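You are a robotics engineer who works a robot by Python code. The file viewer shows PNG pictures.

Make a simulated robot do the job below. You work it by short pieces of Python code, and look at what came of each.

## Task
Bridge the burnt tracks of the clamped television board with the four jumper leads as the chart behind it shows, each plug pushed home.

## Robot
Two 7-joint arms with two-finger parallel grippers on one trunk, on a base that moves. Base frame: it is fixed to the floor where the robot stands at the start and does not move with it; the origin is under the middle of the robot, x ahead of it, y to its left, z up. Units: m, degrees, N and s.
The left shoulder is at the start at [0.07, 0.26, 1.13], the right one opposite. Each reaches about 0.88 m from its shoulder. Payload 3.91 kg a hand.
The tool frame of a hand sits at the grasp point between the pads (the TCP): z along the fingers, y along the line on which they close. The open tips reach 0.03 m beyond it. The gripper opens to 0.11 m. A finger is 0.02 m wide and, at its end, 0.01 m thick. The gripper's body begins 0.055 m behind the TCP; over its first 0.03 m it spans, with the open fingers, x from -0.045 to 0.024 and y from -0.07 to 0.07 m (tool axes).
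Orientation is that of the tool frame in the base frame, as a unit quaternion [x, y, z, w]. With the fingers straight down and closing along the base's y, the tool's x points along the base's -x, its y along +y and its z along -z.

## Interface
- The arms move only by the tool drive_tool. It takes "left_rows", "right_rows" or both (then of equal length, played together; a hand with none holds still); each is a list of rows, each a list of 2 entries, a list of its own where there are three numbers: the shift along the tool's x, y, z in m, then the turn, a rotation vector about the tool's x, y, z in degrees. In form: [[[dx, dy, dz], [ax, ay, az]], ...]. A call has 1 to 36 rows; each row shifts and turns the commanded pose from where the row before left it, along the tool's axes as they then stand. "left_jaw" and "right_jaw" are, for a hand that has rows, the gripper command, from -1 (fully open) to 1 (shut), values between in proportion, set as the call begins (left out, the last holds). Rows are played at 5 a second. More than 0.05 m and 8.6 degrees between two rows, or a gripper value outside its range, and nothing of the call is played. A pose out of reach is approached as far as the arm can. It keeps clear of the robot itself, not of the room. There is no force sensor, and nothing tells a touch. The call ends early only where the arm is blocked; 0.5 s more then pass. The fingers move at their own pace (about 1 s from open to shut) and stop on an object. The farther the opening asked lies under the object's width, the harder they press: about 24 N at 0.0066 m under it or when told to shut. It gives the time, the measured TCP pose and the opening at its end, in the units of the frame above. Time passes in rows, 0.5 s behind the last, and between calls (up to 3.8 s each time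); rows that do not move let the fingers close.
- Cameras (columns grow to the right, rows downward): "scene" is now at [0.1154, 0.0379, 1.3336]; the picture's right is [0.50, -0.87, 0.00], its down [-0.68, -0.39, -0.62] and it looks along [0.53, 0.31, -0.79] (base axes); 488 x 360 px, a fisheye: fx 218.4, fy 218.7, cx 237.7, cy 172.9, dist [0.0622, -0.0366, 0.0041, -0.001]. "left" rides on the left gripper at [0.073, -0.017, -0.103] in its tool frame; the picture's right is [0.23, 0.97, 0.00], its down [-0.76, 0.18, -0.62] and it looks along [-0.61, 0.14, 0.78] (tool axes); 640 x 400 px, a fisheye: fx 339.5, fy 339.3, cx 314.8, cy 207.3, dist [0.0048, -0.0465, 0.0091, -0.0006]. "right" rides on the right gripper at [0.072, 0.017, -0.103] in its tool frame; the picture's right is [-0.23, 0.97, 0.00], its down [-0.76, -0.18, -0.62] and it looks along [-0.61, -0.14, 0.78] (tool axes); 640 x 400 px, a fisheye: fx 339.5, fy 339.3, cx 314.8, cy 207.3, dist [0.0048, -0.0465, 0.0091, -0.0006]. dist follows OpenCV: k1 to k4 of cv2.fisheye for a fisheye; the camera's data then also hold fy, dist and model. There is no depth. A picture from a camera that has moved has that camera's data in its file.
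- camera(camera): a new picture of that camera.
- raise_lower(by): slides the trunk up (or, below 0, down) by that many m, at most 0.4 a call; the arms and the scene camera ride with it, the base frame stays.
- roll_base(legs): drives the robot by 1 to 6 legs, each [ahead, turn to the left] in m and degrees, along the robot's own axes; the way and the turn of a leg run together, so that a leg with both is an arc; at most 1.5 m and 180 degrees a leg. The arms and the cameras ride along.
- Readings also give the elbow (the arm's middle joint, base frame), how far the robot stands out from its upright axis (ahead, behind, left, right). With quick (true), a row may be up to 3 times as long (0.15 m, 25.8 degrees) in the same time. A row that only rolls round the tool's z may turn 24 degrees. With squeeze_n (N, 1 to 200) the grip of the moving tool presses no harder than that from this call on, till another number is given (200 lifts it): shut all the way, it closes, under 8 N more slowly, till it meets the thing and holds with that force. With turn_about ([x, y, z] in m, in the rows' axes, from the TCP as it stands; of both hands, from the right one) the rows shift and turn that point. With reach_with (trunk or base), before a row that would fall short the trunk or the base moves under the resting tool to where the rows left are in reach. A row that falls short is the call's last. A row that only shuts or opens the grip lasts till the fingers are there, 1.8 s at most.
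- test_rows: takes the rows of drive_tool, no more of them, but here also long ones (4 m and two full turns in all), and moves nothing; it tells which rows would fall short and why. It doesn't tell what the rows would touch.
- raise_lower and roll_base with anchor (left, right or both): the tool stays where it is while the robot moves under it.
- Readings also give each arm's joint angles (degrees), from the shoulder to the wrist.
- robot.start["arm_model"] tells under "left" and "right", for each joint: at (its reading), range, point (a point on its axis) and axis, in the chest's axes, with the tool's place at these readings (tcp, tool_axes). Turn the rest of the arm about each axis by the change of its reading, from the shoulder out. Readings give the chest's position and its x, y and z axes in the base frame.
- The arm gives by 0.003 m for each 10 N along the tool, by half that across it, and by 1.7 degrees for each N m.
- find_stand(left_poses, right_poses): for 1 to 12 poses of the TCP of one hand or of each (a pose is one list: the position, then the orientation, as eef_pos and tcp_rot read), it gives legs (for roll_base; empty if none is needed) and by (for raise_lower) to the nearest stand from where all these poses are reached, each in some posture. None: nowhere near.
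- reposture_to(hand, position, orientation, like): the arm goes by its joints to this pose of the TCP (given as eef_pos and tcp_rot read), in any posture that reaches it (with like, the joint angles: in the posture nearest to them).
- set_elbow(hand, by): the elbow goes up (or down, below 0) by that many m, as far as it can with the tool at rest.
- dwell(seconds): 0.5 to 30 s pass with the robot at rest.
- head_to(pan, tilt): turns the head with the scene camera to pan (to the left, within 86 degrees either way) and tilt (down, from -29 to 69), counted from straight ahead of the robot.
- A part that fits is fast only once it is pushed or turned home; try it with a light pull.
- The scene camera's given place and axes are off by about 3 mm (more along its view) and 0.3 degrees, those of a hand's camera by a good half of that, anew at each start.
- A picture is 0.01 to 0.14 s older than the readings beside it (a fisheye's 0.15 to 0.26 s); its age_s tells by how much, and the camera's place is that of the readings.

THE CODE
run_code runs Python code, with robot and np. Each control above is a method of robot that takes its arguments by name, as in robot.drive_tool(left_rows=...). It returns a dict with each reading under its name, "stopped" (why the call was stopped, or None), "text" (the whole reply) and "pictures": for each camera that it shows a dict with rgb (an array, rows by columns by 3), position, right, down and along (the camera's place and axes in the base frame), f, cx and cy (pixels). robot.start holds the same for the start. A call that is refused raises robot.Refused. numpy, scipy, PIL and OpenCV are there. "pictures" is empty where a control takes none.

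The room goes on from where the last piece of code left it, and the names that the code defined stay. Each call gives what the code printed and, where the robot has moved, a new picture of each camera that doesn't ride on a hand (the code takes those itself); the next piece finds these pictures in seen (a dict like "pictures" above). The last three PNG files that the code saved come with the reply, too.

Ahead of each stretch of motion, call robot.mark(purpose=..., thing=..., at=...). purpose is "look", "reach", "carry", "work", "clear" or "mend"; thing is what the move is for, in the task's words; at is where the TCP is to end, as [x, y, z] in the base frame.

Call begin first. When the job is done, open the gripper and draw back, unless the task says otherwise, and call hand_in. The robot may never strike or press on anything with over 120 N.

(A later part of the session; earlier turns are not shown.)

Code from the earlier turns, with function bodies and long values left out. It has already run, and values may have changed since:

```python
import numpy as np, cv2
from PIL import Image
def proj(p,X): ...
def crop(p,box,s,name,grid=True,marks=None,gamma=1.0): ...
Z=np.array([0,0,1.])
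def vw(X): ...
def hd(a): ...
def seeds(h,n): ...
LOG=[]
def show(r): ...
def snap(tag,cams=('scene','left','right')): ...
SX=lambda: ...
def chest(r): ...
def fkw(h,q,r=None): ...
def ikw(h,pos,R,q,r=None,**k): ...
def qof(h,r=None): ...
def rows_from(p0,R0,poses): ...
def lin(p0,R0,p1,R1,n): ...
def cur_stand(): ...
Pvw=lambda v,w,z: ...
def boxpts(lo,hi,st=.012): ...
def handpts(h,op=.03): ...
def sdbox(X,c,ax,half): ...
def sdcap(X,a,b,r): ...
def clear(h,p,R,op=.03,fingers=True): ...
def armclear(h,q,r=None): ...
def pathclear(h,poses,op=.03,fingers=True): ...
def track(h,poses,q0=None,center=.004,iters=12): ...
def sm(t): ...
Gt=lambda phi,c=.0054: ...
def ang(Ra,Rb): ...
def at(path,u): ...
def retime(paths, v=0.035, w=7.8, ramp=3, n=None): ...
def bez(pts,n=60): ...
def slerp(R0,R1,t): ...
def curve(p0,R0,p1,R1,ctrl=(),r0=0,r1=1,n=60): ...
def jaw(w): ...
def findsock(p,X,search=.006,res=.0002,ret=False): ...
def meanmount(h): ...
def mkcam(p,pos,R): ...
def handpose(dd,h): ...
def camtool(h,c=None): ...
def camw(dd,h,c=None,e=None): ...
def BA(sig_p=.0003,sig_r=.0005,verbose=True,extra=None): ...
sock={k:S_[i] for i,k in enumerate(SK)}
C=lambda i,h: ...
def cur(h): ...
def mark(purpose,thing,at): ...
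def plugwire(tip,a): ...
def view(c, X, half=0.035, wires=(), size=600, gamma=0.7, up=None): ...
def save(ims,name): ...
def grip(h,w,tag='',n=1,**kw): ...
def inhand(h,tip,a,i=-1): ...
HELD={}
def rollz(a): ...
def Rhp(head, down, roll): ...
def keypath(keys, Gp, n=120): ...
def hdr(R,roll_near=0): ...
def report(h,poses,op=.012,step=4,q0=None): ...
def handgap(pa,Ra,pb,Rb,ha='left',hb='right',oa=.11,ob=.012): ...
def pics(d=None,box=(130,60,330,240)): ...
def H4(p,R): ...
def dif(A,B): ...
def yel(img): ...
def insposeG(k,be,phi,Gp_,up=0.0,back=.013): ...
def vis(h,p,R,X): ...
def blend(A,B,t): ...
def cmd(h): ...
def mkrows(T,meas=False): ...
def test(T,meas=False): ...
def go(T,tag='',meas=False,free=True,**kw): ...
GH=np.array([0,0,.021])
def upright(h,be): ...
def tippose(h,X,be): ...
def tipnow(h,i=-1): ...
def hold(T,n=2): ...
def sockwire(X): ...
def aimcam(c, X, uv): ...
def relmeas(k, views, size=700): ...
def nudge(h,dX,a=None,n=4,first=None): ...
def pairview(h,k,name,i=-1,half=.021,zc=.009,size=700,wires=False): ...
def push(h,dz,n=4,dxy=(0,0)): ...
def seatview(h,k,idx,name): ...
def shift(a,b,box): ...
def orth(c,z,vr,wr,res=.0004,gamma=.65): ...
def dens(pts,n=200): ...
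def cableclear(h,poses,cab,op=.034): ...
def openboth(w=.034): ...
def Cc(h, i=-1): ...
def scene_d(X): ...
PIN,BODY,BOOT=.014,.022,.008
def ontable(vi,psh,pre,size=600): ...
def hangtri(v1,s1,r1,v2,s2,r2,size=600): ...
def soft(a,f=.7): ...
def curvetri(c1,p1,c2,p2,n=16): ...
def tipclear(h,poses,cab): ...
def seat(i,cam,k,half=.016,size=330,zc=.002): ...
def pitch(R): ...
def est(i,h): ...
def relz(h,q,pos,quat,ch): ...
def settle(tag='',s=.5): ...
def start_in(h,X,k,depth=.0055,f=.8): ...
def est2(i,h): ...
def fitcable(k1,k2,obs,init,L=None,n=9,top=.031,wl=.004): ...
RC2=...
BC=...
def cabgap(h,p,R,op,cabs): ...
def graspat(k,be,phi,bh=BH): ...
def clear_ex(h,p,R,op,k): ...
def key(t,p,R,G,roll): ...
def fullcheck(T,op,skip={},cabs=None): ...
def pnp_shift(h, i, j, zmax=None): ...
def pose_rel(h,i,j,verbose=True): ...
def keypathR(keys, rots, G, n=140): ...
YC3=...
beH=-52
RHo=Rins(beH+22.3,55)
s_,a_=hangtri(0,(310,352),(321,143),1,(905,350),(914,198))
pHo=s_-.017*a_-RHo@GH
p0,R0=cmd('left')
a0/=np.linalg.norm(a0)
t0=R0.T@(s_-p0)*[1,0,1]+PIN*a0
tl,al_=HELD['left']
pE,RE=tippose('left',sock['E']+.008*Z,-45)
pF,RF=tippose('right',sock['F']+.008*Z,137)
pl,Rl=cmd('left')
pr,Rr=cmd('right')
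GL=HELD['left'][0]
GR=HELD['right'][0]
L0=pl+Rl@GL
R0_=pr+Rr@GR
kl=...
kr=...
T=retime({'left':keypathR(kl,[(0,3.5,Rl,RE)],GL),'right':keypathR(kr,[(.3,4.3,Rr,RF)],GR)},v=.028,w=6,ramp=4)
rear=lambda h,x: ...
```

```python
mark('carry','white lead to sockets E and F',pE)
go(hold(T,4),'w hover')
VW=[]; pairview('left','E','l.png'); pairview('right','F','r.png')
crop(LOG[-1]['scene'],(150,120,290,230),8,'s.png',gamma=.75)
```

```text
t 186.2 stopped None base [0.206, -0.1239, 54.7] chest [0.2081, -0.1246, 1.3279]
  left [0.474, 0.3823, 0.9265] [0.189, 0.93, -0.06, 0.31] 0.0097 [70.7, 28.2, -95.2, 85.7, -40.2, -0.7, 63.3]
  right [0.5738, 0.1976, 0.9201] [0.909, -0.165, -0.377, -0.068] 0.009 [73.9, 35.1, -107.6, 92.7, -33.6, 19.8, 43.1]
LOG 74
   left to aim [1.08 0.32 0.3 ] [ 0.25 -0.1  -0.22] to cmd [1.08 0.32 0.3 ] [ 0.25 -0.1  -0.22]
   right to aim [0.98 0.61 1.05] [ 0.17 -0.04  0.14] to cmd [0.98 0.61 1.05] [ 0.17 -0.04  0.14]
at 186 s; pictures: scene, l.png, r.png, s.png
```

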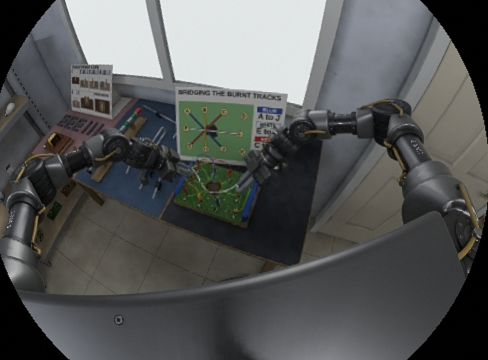

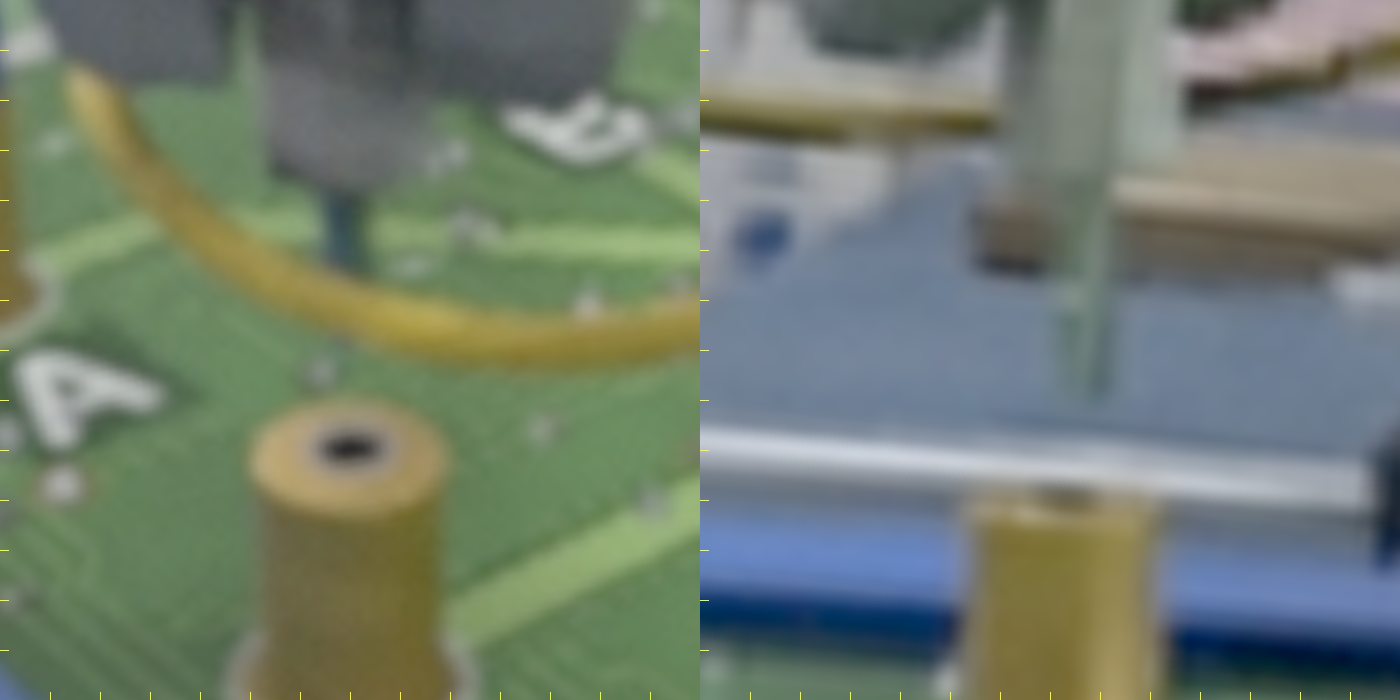

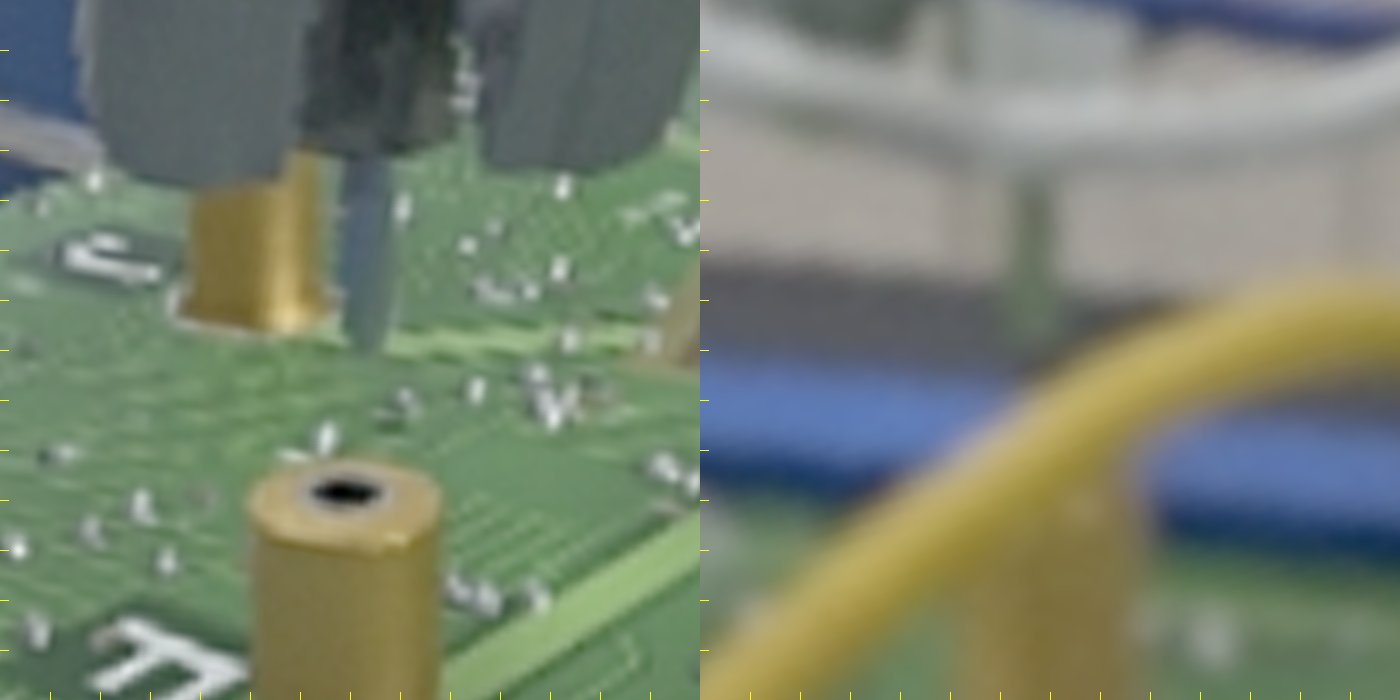

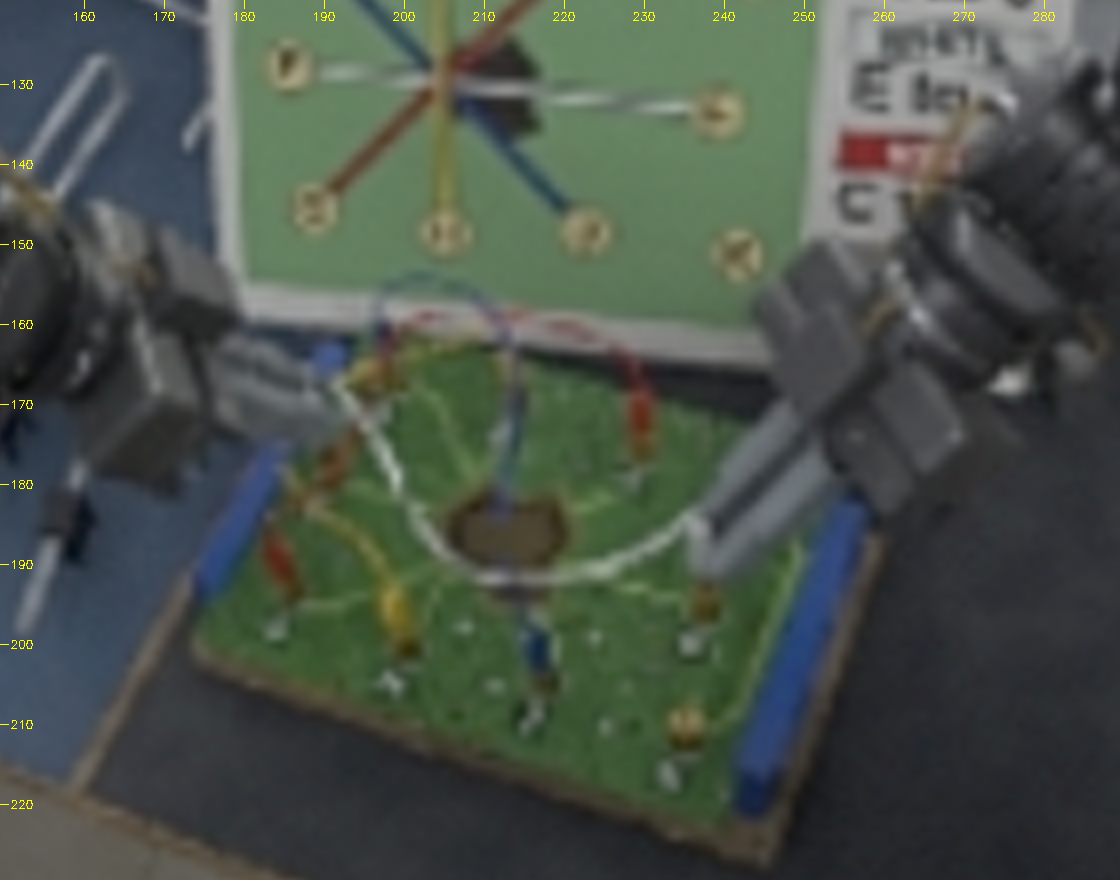

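```python
XE,aE=relmeas('E',[(0,(350,449),(343,345),(347,165)),(1,(1064,497),(1087,403),(1093,50))])
XF,aF=relmeas('F',[(2,(345,492),(365,352),(368,160)),(3,(1063,478),(1032,345),(1037,60))])
print('model',(tipnow('left')[0]-sock['E'])*1000,(tipnow('right')[0]-sock['F'])*1000)
```

```text
E tip-socket mm [ 1.94 -0.13  6.23] res [ 0.2  0.4  0.2 -0.4] axis [-0.049  0.035 -0.998]
F tip-socket mm [1.57 0.76 8.97] res [ 1.3  1.8  1.3 -1.7] axis [ 0.074 -0.051 -0.996]
model [1.14767153 0.48438318 8.29434223] [0.99450397 0.67776613 9.06005172]
at 186 s; pictures: none, as the robot has not moved
```

```python
XF2=XF+np.array([.0002,-.0002,-.0003])
T={'left':nudge('left',sock['E']+.0015*Z-XE,soft(aE,.5)),'right':nudge('right',sock['F']+.0015*Z-XF2,soft(aF,.4))}
mark('carry','white plugs to the bores of E and F',T['left'][-1][0])
go(hold(T,3),'w low',meas=True)
VW=[]; pairview('left','E','l.png'); pairview('right','F','r.png')
```

```text
t 187.7 stopped None base [0.206, -0.1239, 54.7] chest [0.2079, -0.1244, 1.3279]
  left [0.4699, 0.3822, 0.9207] [0.186, 0.927, -0.068, 0.32] 0.0097 [69.5, 28.9, -94.9, 85.4, -38.9, 0.6, 62.3]
  right [0.5709, 0.1954, 0.9141] [0.903, -0.163, -0.391, -0.074] 0.009 [72.2, 35.6, -107.4, 91.8, -31.9, 21.0, 41.5]
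LOG 75
   left to aim [ 0.86  0.17 -0.62] [-0.09  0.34  0.03] to cmd [ 1.63  0.42 -0.42] [ 0.09  0.26 -0.12]
   right to aim [-0.97 -1.73  1.23] [-0.19  0.11 -0.  ] to cmd [-0.27 -1.29  1.97] [-0.07  0.08  0.1 ]
at 188 s; pictures: scene, l.png, r.png
```

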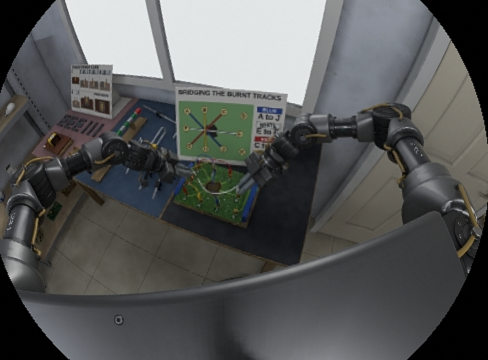

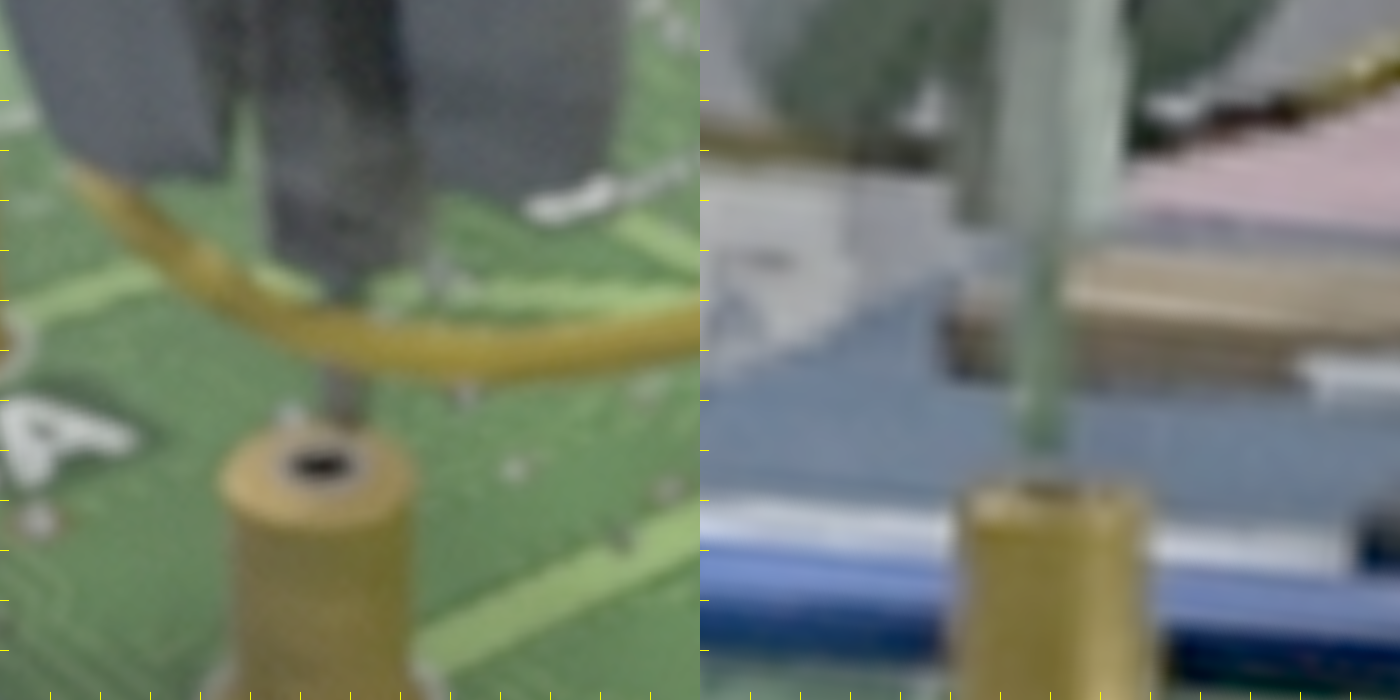

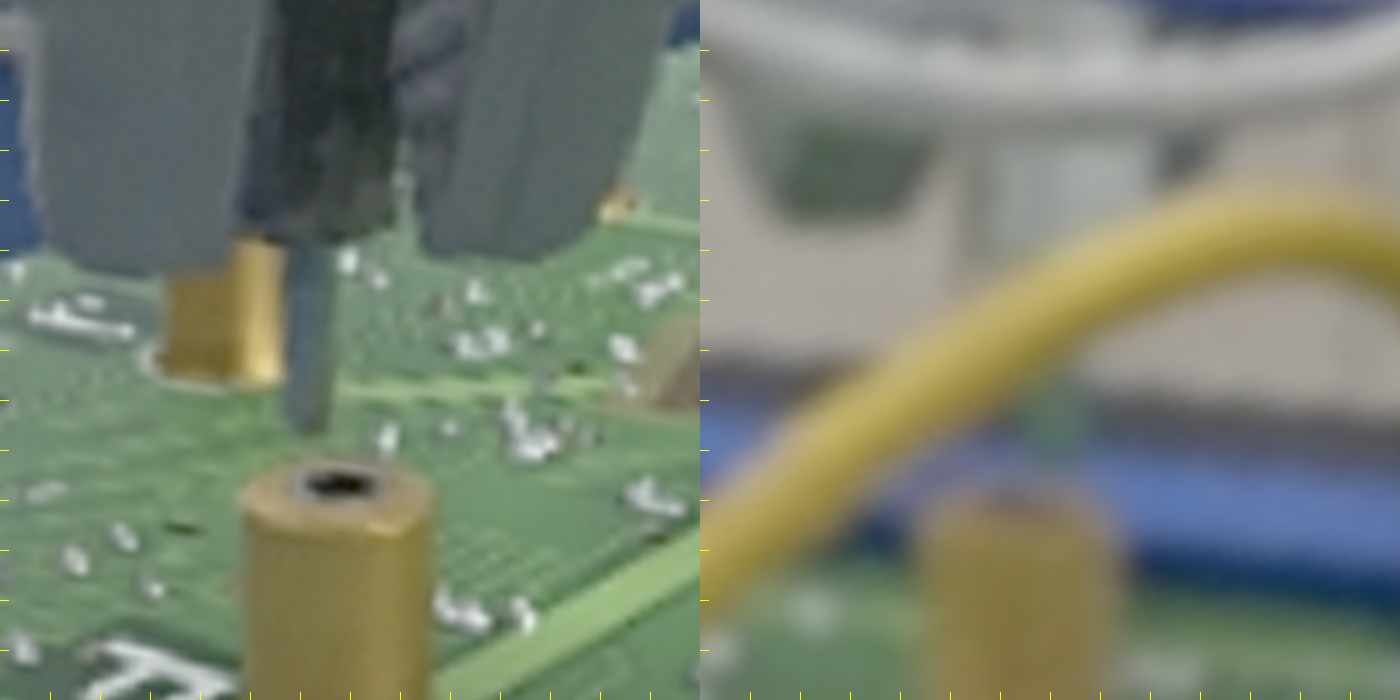

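```python
XE,aE=relmeas('E',[(0,(320,466),(344,432),(347,250)),(1,(1053,495),(1043,455),(1040,100))])
XF,aF=relmeas('F',[(2,(338,486),(306,433),(311,245)),(3,(1019,510),(1056,458),(1062,170))])
T={'left':nudge('left',(sock['E']+.0012*Z-XE)*[.9,.9,1],None,2),'right':nudge('right',(sock['F']+.0014*Z-XF)*[.9,.9,1],None,2)}
go(hold(T,3),'w low2',meas=True)
VW=[]; pairview('left','E','l.png'); pairview('right','F','r.png')
```

```text
E tip-socket mm [ 0.46 -1.61  2.38] res [-0.4 -1.  -0.4  0.9] axis [ 0.003  0.009 -1.   ]
F tip-socket mm [-1.8  -1.29  3.23] res [-0.2 -0.3 -0.2  0.3] axis [ 0.105 -0.088 -0.991]
t 188.8 stopped None base [0.206, -0.1239, 54.7] chest [0.208, -0.1244, 1.3279]
  left [0.4689, 0.3858, 0.9193] [0.186, 0.927, -0.068, 0.32] 0.0097 [69.4, 29.1, -94.9, 85.0, -38.7, 0.9, 61.9]
  right [0.5742, 0.1968, 0.9112] [0.903, -0.163, -0.391, -0.074] 0.009 [72.1, 35.4, -107.5, 90.8, -32.0, 21.7, 41.0]
LOG 76
   left to aim [-2.01 -0.58 -0.2 ] [-0.16 -0.01 -0.06] to cmd [-0.39 -0.16 -0.62] [-0.07  0.25 -0.19]
   right to aim [ 1.37  0.91 -2.55] [ 0.04 -0.01 -0.08] to cmd [ 1.09 -0.38 -0.59] [-0.03  0.07  0.02]
at 189 s; pictures: scene, l.png, r.png
```

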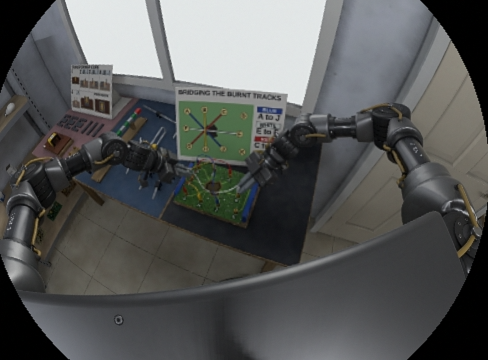

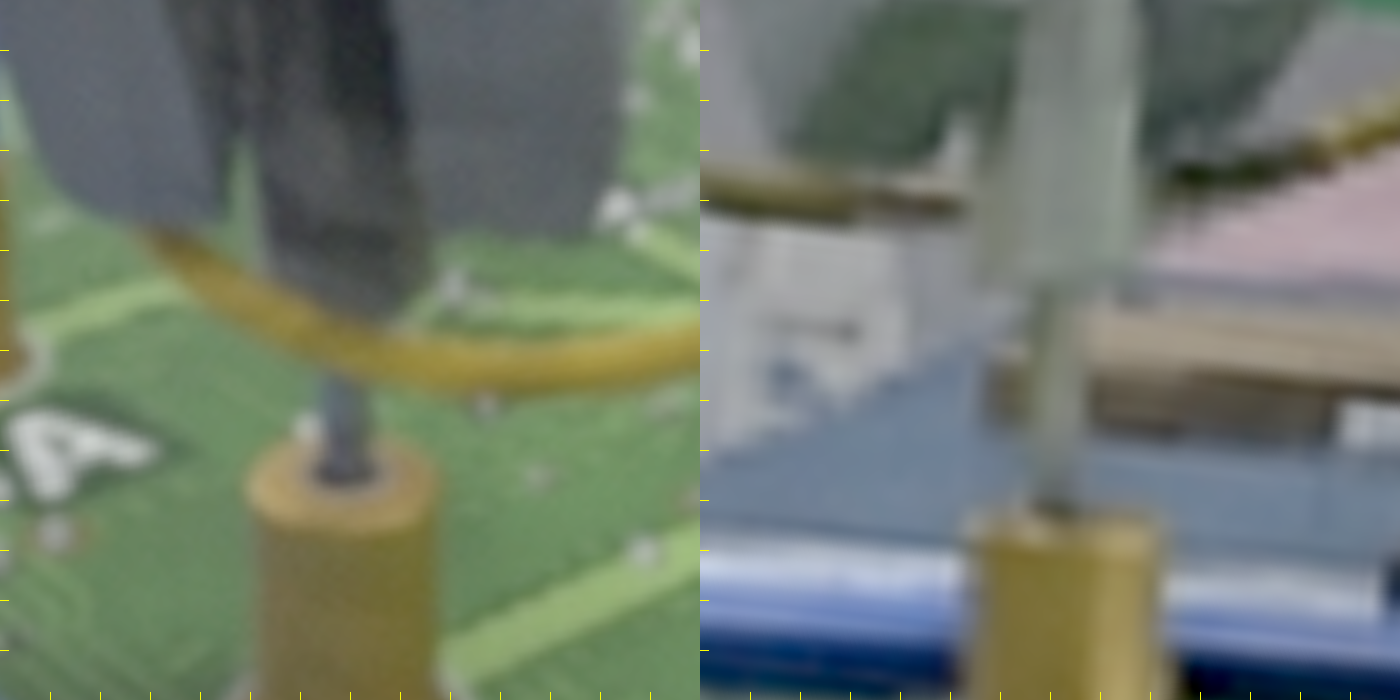

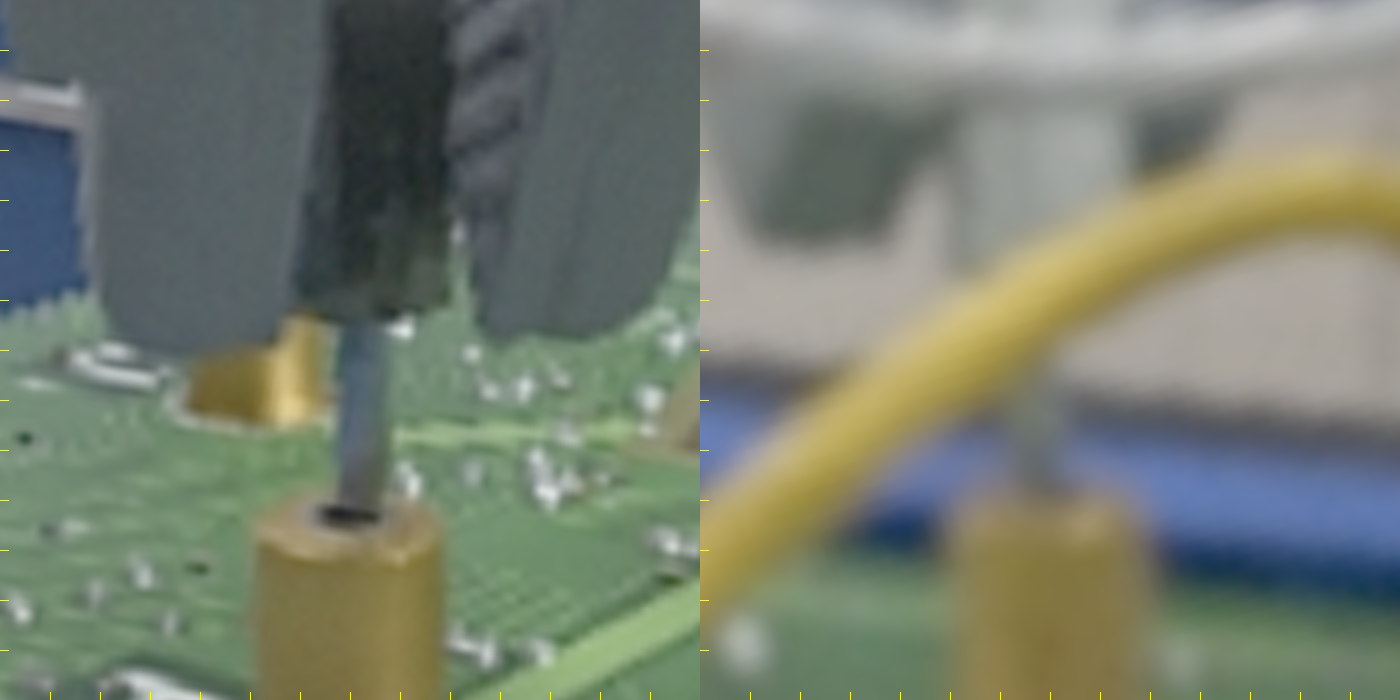

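```python
XE,_=relmeas('E',[(0,(343,482),(345,478),None),(1,(1064,522),(1058,516),None)])
XF,_=relmeas('F',[(2,(349,517),(361,510),None),(3,(1049,503),(1038,498),None)])
T={'left':start_in('left',XE,'E',f=.6),'right':start_in('right',XF,'F',f=.6)}
mark('work','white plugs into sockets E and F',T['left'][-1][0]); iw=len(LOG)-1
go(hold(T,2),'w in1',meas=True)
pose_rel('left',iw,len(LOG)-1); pose_rel('right',iw,len(LOG)-1)
VW=[]; pairview('left','E','l.png'); pairview('right','F','r.png')
```

```text
E tip-socket mm [-0.43 -0.02  0.41] res [ 0.1  0.3  0.1 -0.2] axis None
F tip-socket mm [0.26 0.69 0.42] res [ 0.  0.  0. -0.] axis None
t 190.3 stopped None base [0.206, -0.1239, 54.7] chest [0.2077, -0.1243, 1.3284]
  left [0.4695, 0.3845, 0.9153] [0.188, 0.926, -0.068, 0.321] 0.0097 [68.9, 28.7, -95.0, 84.2, -38.3, 1.0, 61.2]
  right [0.5749, 0.1948, 0.9071] [0.903, -0.163, -0.391, -0.073] 0.009 [71.6, 35.1, -107.6, 90.1, -31.8, 21.8, 40.6]
LOG 77
   left to aim [ 0.98 -0.37  2.3 ] [ 0.12 -0.07 -0.02] to cmd [ 0.56 -0.54  1.68] [ 0.05  0.18 -0.21]
   right to aim [0.43 0.04 0.91] [ 0.01 -0.11  0.15] to cmd [ 1.52 -0.35  0.33] [-0.03 -0.03  0.16]
left 76 77 w in1 n 109 fwd,left,up mm [ 0.45  0.14 -4.63] rot roll,pitch,yaw [ 0.15 -0.03  0.02] res 0.15
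right 76 77 w in1 n 148 fwd,left,up mm [ 0.22  0.83 -4.38] rot roll,pitch,yaw [0.06 0.   0.02] res 0.13
at 190 s; pictures: scene, l.png, r.png
```

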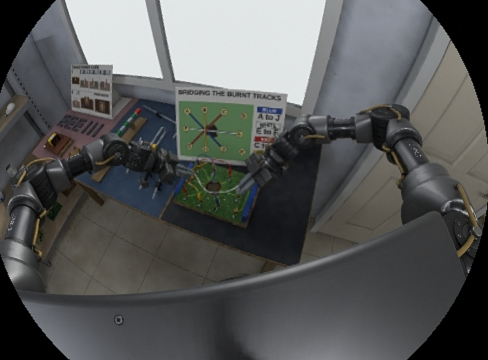

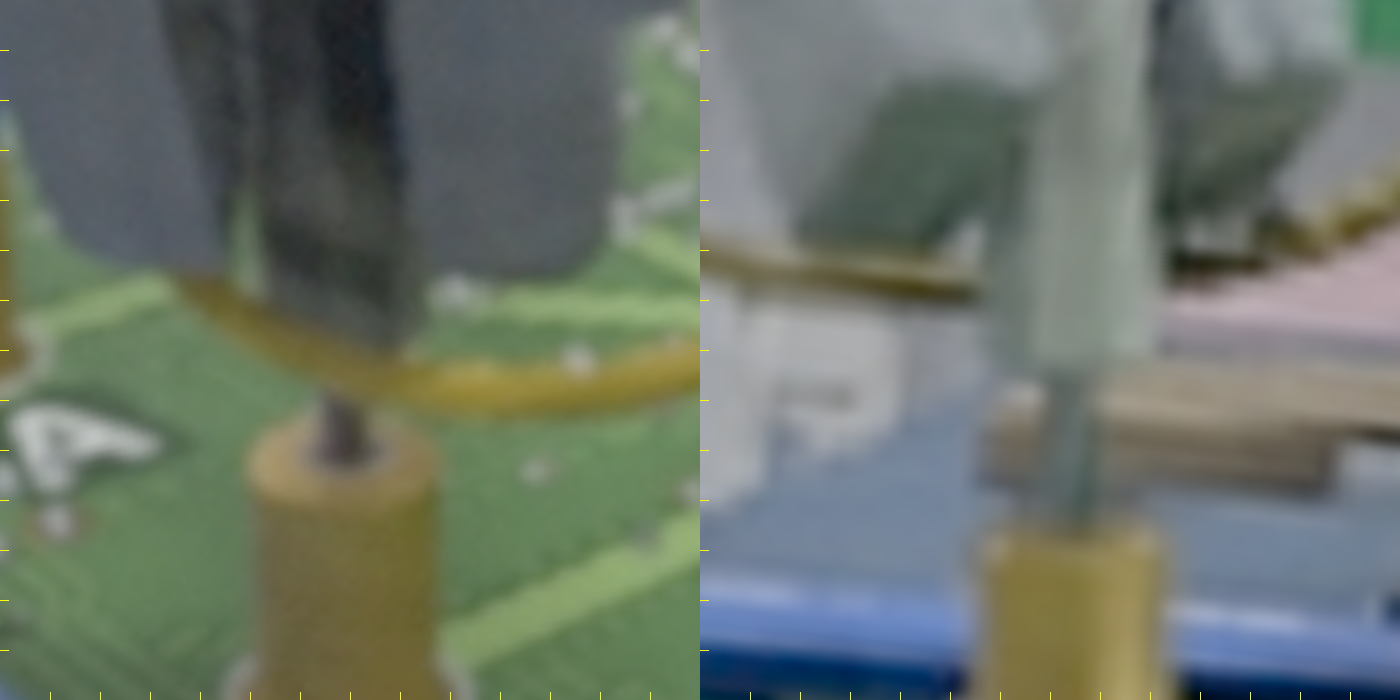

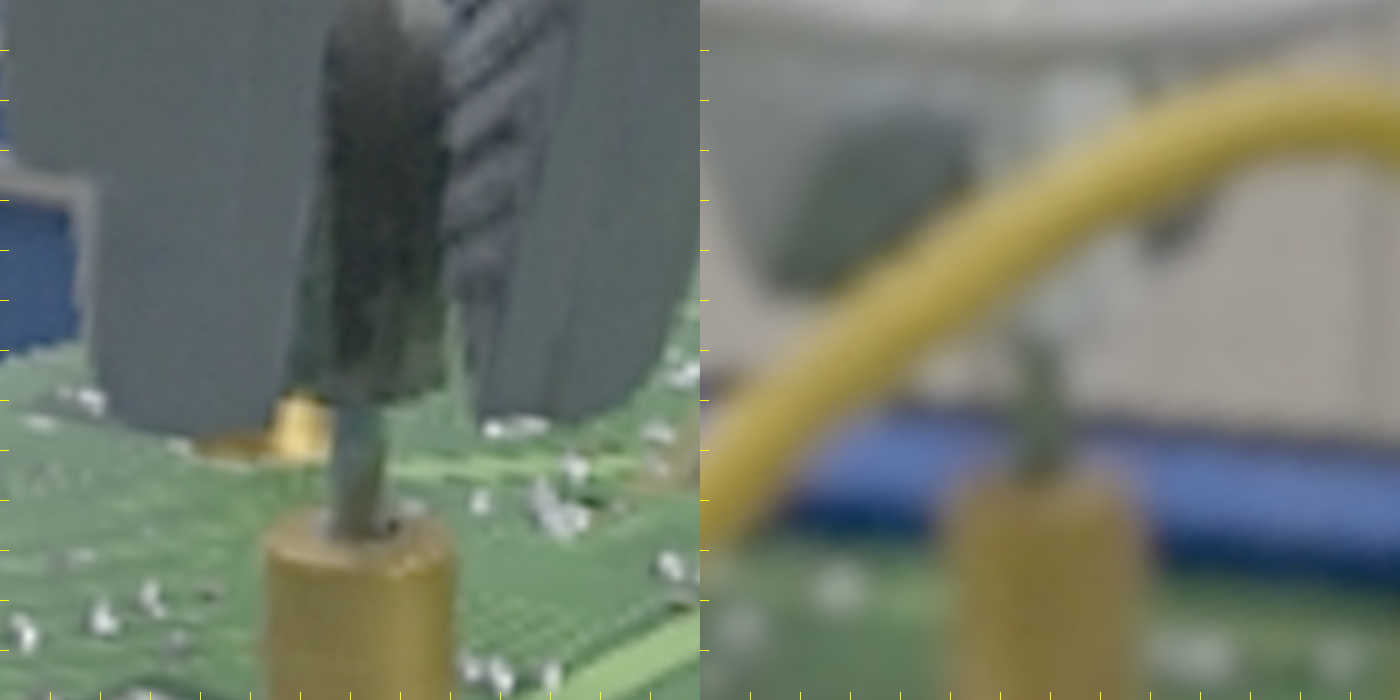

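```python
mark('work','press white plugs home in E and F and try them with a light pull',cur('left')[0]-.01*Z)
go(hold({h:push(h,.0155,6) for h in ('left','right')},2),'w in2',meas=True); i2=len(LOG)-1
xl=pose_rel('left',iw,i2); xr=pose_rel('right',iw,i2)
if -.0165<xl[2]<-.0135 and -.0165<xr[2]<-.0135:
    go(hold({h:push(h,-.0084,4) for h in ('left','right')},3),'w pull',meas=True)
    for h in ('left','right'): pose_rel(h,iw,i2+1); pose_rel(h,i2,i2+1)
VW=[]; seatview('left','E',list(range(i2,len(LOG))),'l.png'); seatview('right','F',list(range(i2,len(LOG))),'r.png')
```

```text
t 192.0 stopped None base [0.206, -0.1239, 54.7] chest [0.2058, -0.1279, 1.3271]
  left [0.4692, 0.3838, 0.9061] [0.188, 0.925, -0.066, 0.324] 0.0096 [67.7, 28.2, -95.1, 82.5, -37.2, 1.3, 59.8]
  right [0.5743, 0.1969, 0.896] [0.9, -0.16, -0.397, -0.077] 0.009 [70.3, 34.4, -107.7, 87.8, -31.1, 23.1, 39.0]
LOG 78
   left to aim [0.38 1.14 3.81] [ 0.15 -0.39  0.07] to cmd [0.89 0.61 5.5 ] [ 0.2  -0.21 -0.14]
   right to aim [-0.56  0.64  7.06] [0.33 0.57 0.19] to cmd [0.97 0.28 7.38] [0.3  0.54 0.35]
left 76 78 w in2 n 102 fwd,left,up mm [  0.8   -0.09 -13.98] rot roll,pitch,yaw [ 0.44 -0.39 -0.01] res 0.16
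right 76 78 w in2 n 122 fwd,left,up mm [  0.29   0.76 -13.81] rot roll,pitch,yaw [-0.17 -0.54  0.19] res 0.15
t 193.5 stopped None base [0.206, -0.1239, 54.7] chest [0.2096, -0.1238, 1.3281]
  left [0.4696, 0.3839, 0.9062] [0.188, 0.926, -0.068, 0.32] 0.0096 [67.9, 28.4, -95.0, 83.3, -37.8, 0.9, 60.3]
  right [0.5739, 0.1973, 0.8963] [0.903, -0.162, -0.392, -0.073] 0.009 [70.7, 34.5, -107.6, 88.9, -31.8, 21.8, 39.8]
LOG 79
   left to aim [ 0.13 -1.44 -6.29] [-0.17  0.43 -0.01] to cmd [ 0.99 -0.85 -0.79] [ 0.03  0.22 -0.15]
   right to aim [ 0.22 -0.61 -7.68] [-0.63 -0.58 -0.14] to cmd [ 1.26 -0.38 -0.29] [-0.33 -0.04  0.2 ]
left 76 79 w pull n 100 fwd,left,up mm [ 9.400e-01 -1.000e-02 -1.393e+01] rot roll,pitch,yaw [ 0.16 -0.   -0.01] res 0.15
left 78 79 w pull n 125 fwd,left,up mm [ 0.24  0.12 -0.06] rot roll,pitch,yaw [-0.33  0.42 -0.03] res 0.14
right 76 79 w pull n 128 fwd,left,up mm [  0.6    0.6  -13.79] rot roll,pitch,yaw [0.24 0.21 0.04] res 0.17
right 78 79 w pull n 124 fwd,left,up mm [ 0.3  -0.14  0.04] rot roll,pitch,yaw [ 0.41  0.74 -0.14] res 0.11
at 194 s; pictures: scene, l.png, r.png
```

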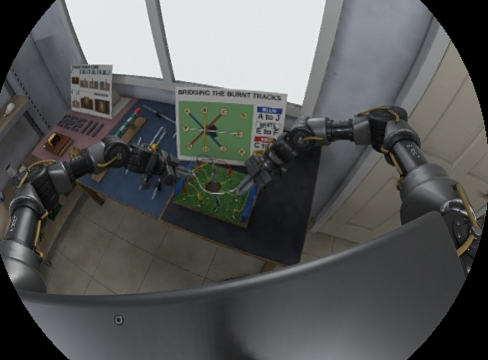

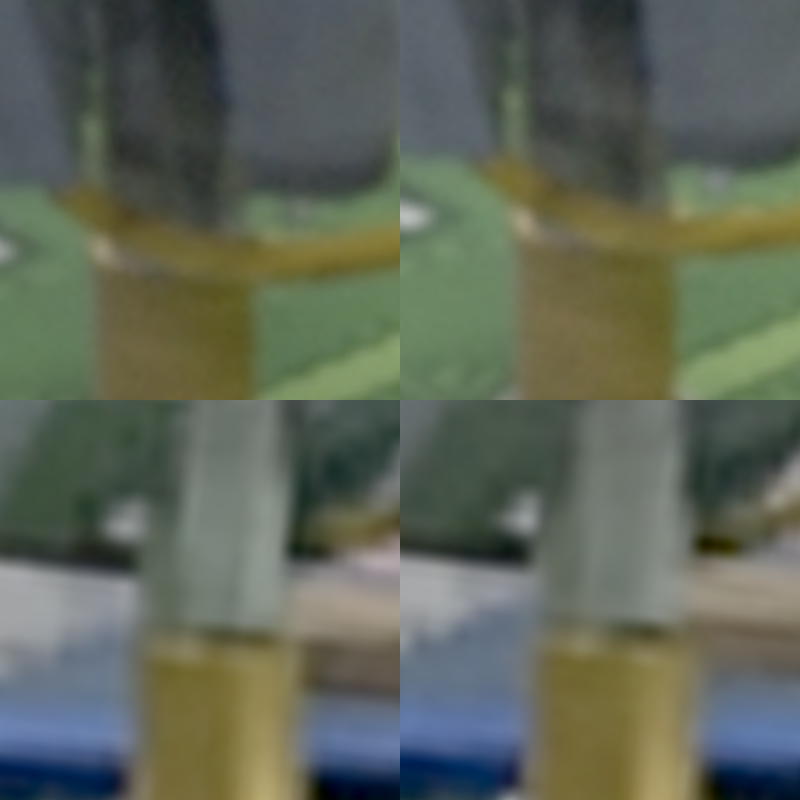

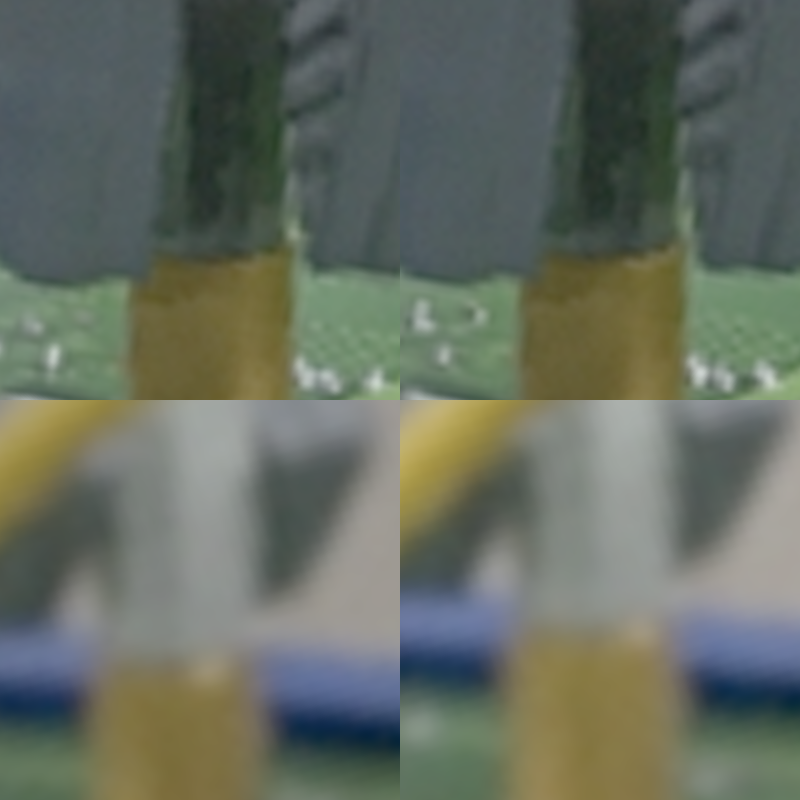

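```python
for _ in range(5): snap('w pull b')
def avgcam(h,idx):
    c=dict(C(idx[-1],h)); c['rgb']=np.mean([LOG[i][h]['rgb'].astype(float) for i in idx],0); return c
idx=list(range(len(LOG)-6,len(LOG))); cR,cL=avgcam('right',idx),avgcam('left',idx)
def sv(c,k,half=.012,size=330,zc=.002):
    im=view(c,sock[k]+zc*Z,half,size=size,gamma=.55); cv2.putText(im,k,(4,18),0,.6,(255,255,255),2); return im
VW=[]; Image.fromarray(np.vstack([np.hstack([sv(cR,k) for k in 'EABC']),np.hstack([sv(cR,k) for k in 'FGHJ'])])).save('r.png')
Image.fromarray(np.vstack([np.hstack([sv(cL,k) for k in 'EABC']),np.hstack([sv(cL,k) for k in 'FGHJ'])])).save('l.png')
```

```text
at 194 s; pictures: r.png, l.png
```

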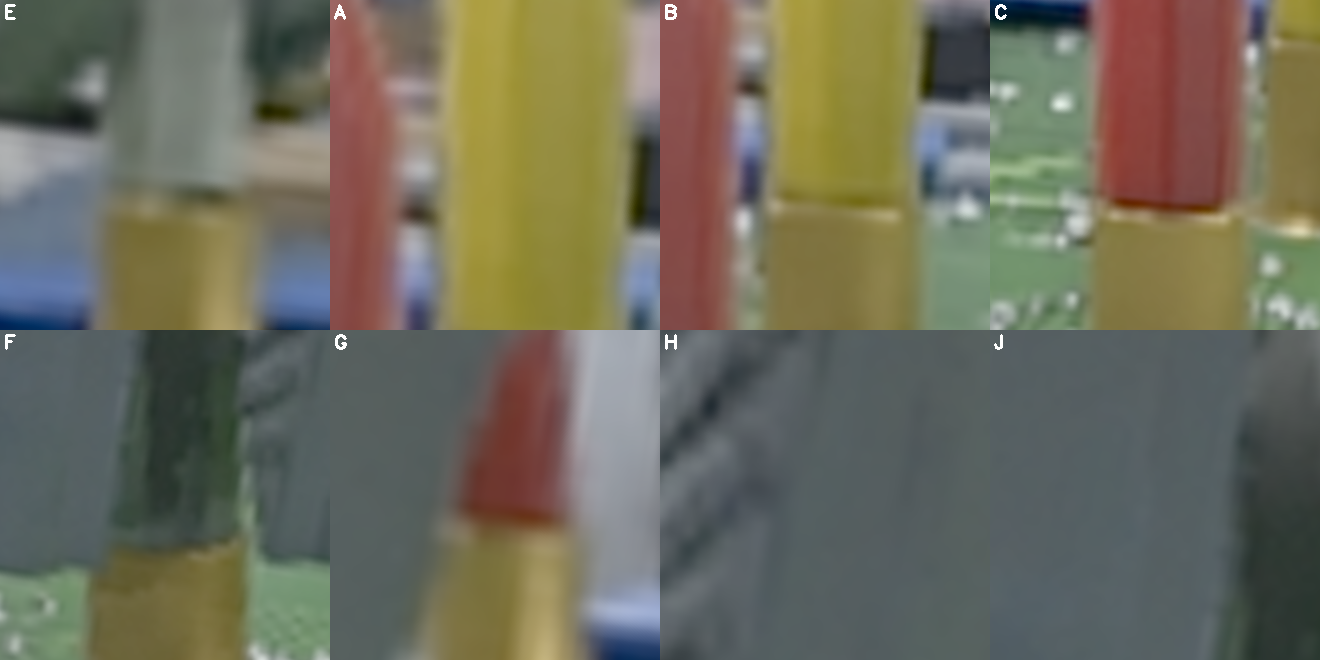

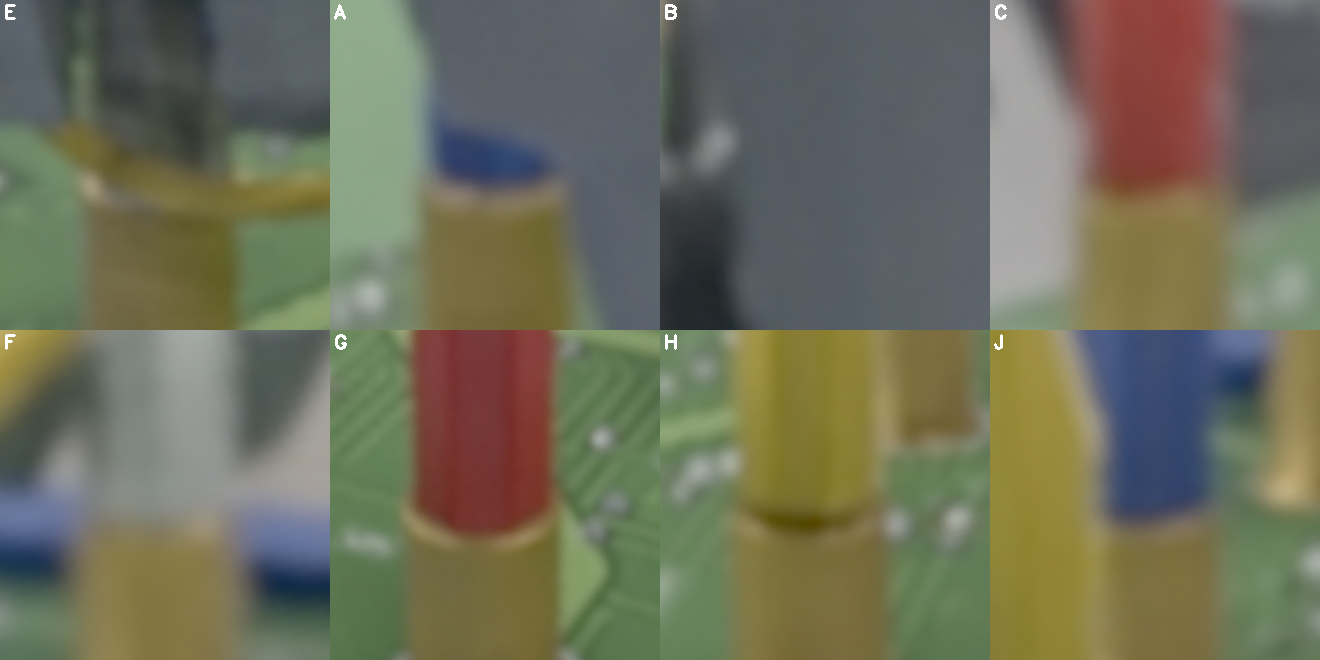

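```python
def tall(c,k,size=900,half=.03,wid=150):
    # upright strip of the plug and socket; rows are true heights on the socket's axis plane
    dv=sock[k]-c['position']; dv[2]=0; dv/=np.linalg.norm(dv); ex=np.cross(dv,Z); res=2*half/size
    zs=(size/2-np.arange(size))*res+.008; xs=(np.arange(2*wid)-wid)*res; XX,ZZ=np.meshgrid(xs,zs)
    uv=proj(c,sock[k]+XX.ravel()[:,None]*ex+ZZ.ravel()[:,None]*Z).reshape(size,2*wid,2).astype(np.float32)
    im=cv2.remap((255*(c['rgb']/255.)**.55).astype(np.uint8),uv[...,0],uv[...,1],cv2.INTER_CUBIC)
    for z in range(-20,37,2):
        y=int(round(size/2-(z*.001-.008)/res)); cv2.line(im,(0,y),(22 if z%10==0 else 10,y),(255,255,255),1); cv2.line(im,(2*wid-12,y),(2*wid,y),(255,255,255),1)
    cv2.putText(im,k,(30,20),0,.7,(255,255,255),2); return im
save([tall(cL,'G'),tall(cL,'H'),tall(C(50,'left'),'G'),tall(C(50,'left'),'H'),tall(C(74,'left'),'H')],'l.png')
save([tall(cR,'C'),tall(cR,'B'),tall(cR,'E'),tall(C(65,'right'),'H'),tall(C(56,'right'),'J')],'r.png')
```

```text
at 194 s; pictures: l.png, r.png
```

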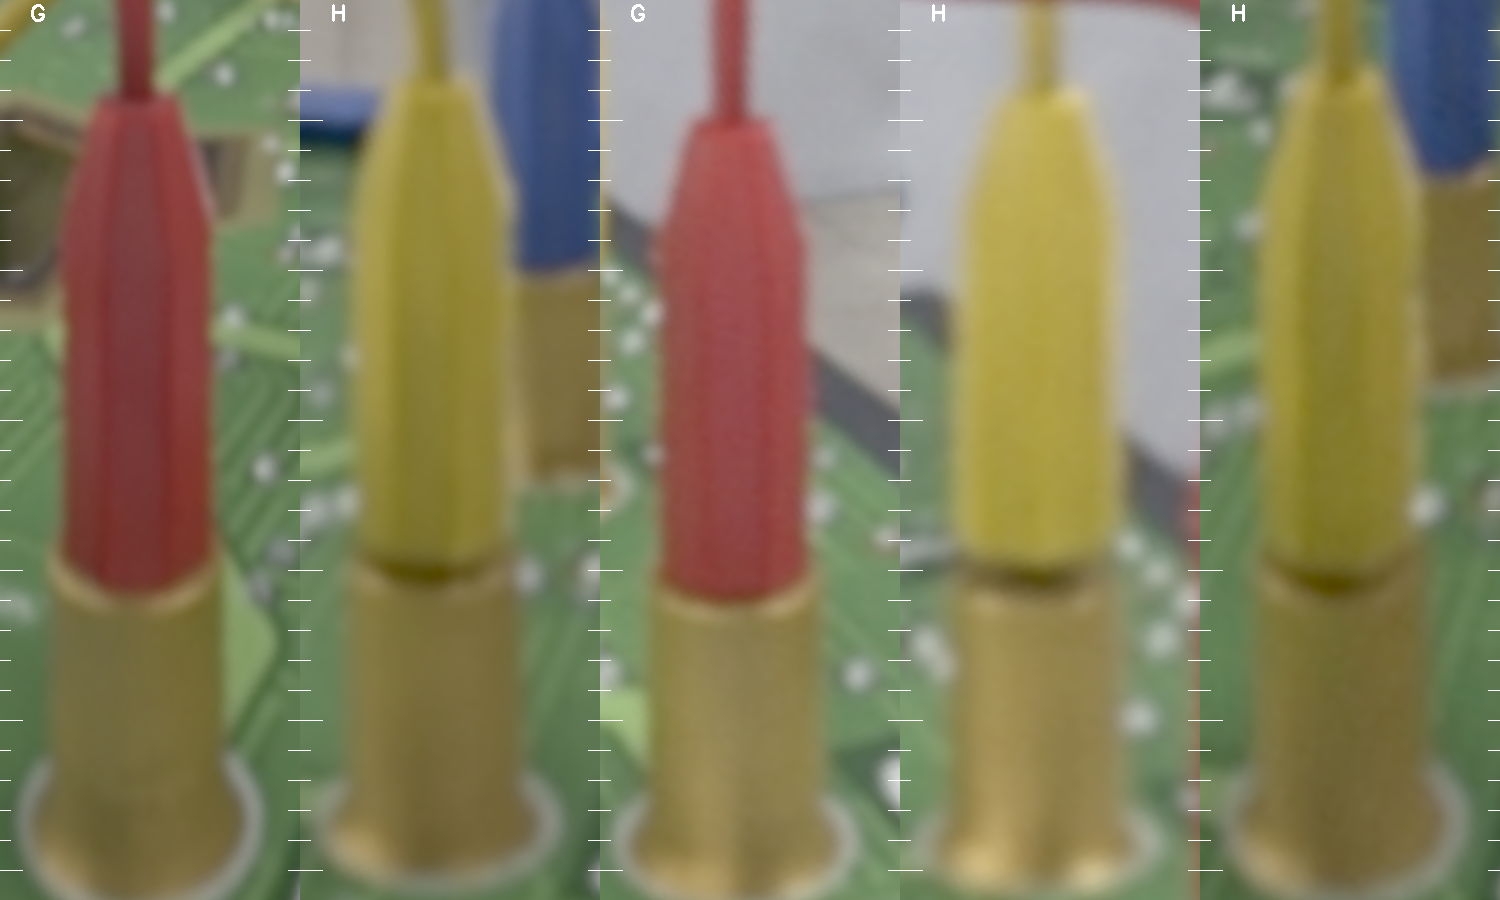

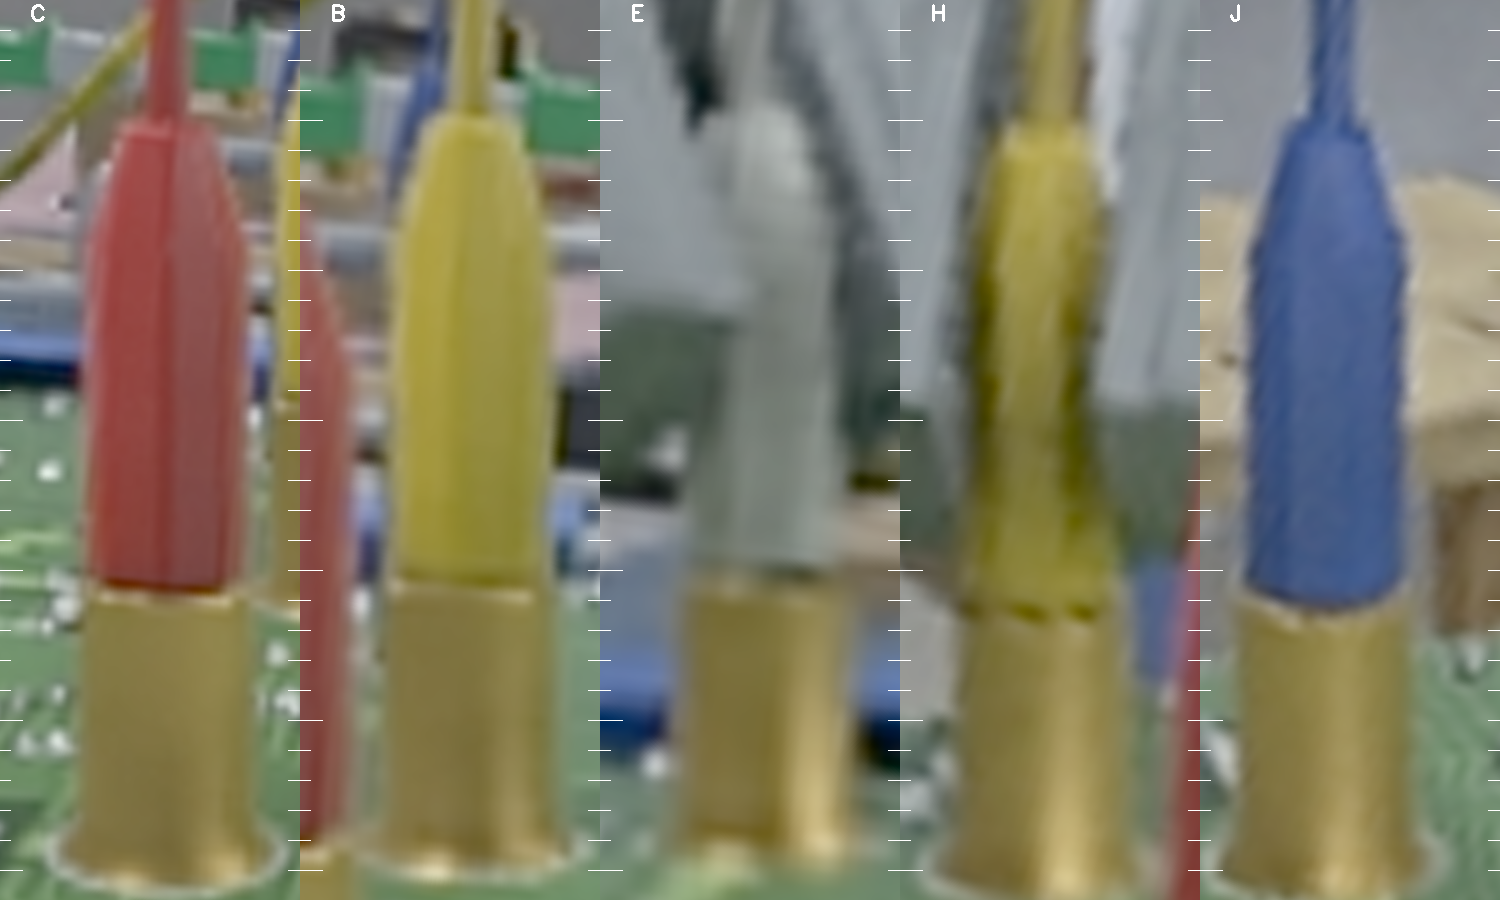

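```python
i3=len(LOG)-1
go(hold({h:push(h,-.0024,2) for h in ('left','right')},3),'w pull2',meas=True)
for h in ('left','right'): pose_rel(h,iw,len(LOG)-1); pose_rel(h,i3,len(LOG)-1)
VW=[]; seatview('left','E',[i2,i3,len(LOG)-1],'l.png'); seatview('right','F',[i2,i3,len(LOG)-1],'r.png')
```

```text
t 194.6 stopped None base [0.2059, -0.1239, 54.7] chest [0.2087, -0.1242, 1.3278]
  left [0.4701, 0.3853, 0.9055] [0.187, 0.927, -0.068, 0.317] 0.0096 [68.2, 28.2, -95.0, 83.2, -38.5, 0.9, 60.7]
  right [0.5743, 0.1957, 0.8966] [0.904, -0.163, -0.39, -0.07] 0.009 [70.8, 34.4, -107.6, 88.9, -32.1, 21.8, 40.0]
LOG 85
   left to aim [-0.04 -0.27 -1.34] [ 0.08  0.48 -0.06] to cmd [ 0.96 -1.12 -2.13] [ 0.11  0.7  -0.21]
   right to aim [ 0.13  0.69 -3.5 ] [-0.3  -0.15  0.11] to cmd [ 1.39  0.32 -3.8 ] [-0.63 -0.19  0.32]
left 76 85 w pull2 n 100 fwd,left,up mm [  1.05   0.08 -13.7 ] rot roll,pitch,yaw [-0.03  0.45  0.01] res 0.14
left 84 85 w pull2 n 118 fwd,left,up mm [0.1  0.1  0.28] rot roll,pitch,yaw [-0.18  0.45  0.01] res 0.15
right 76 85 w pull2 n 132 fwd,left,up mm [  0.68   0.46 -13.77] rot roll,pitch,yaw [0.49 0.41 0.18] res 0.16
right 84 85 w pull2 n 127 fwd,left,up mm [ 0.08 -0.14  0.04] rot roll,pitch,yaw [0.26 0.2  0.15] res 0.1
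at 195 s; pictures: scene, l.png, r.png
```

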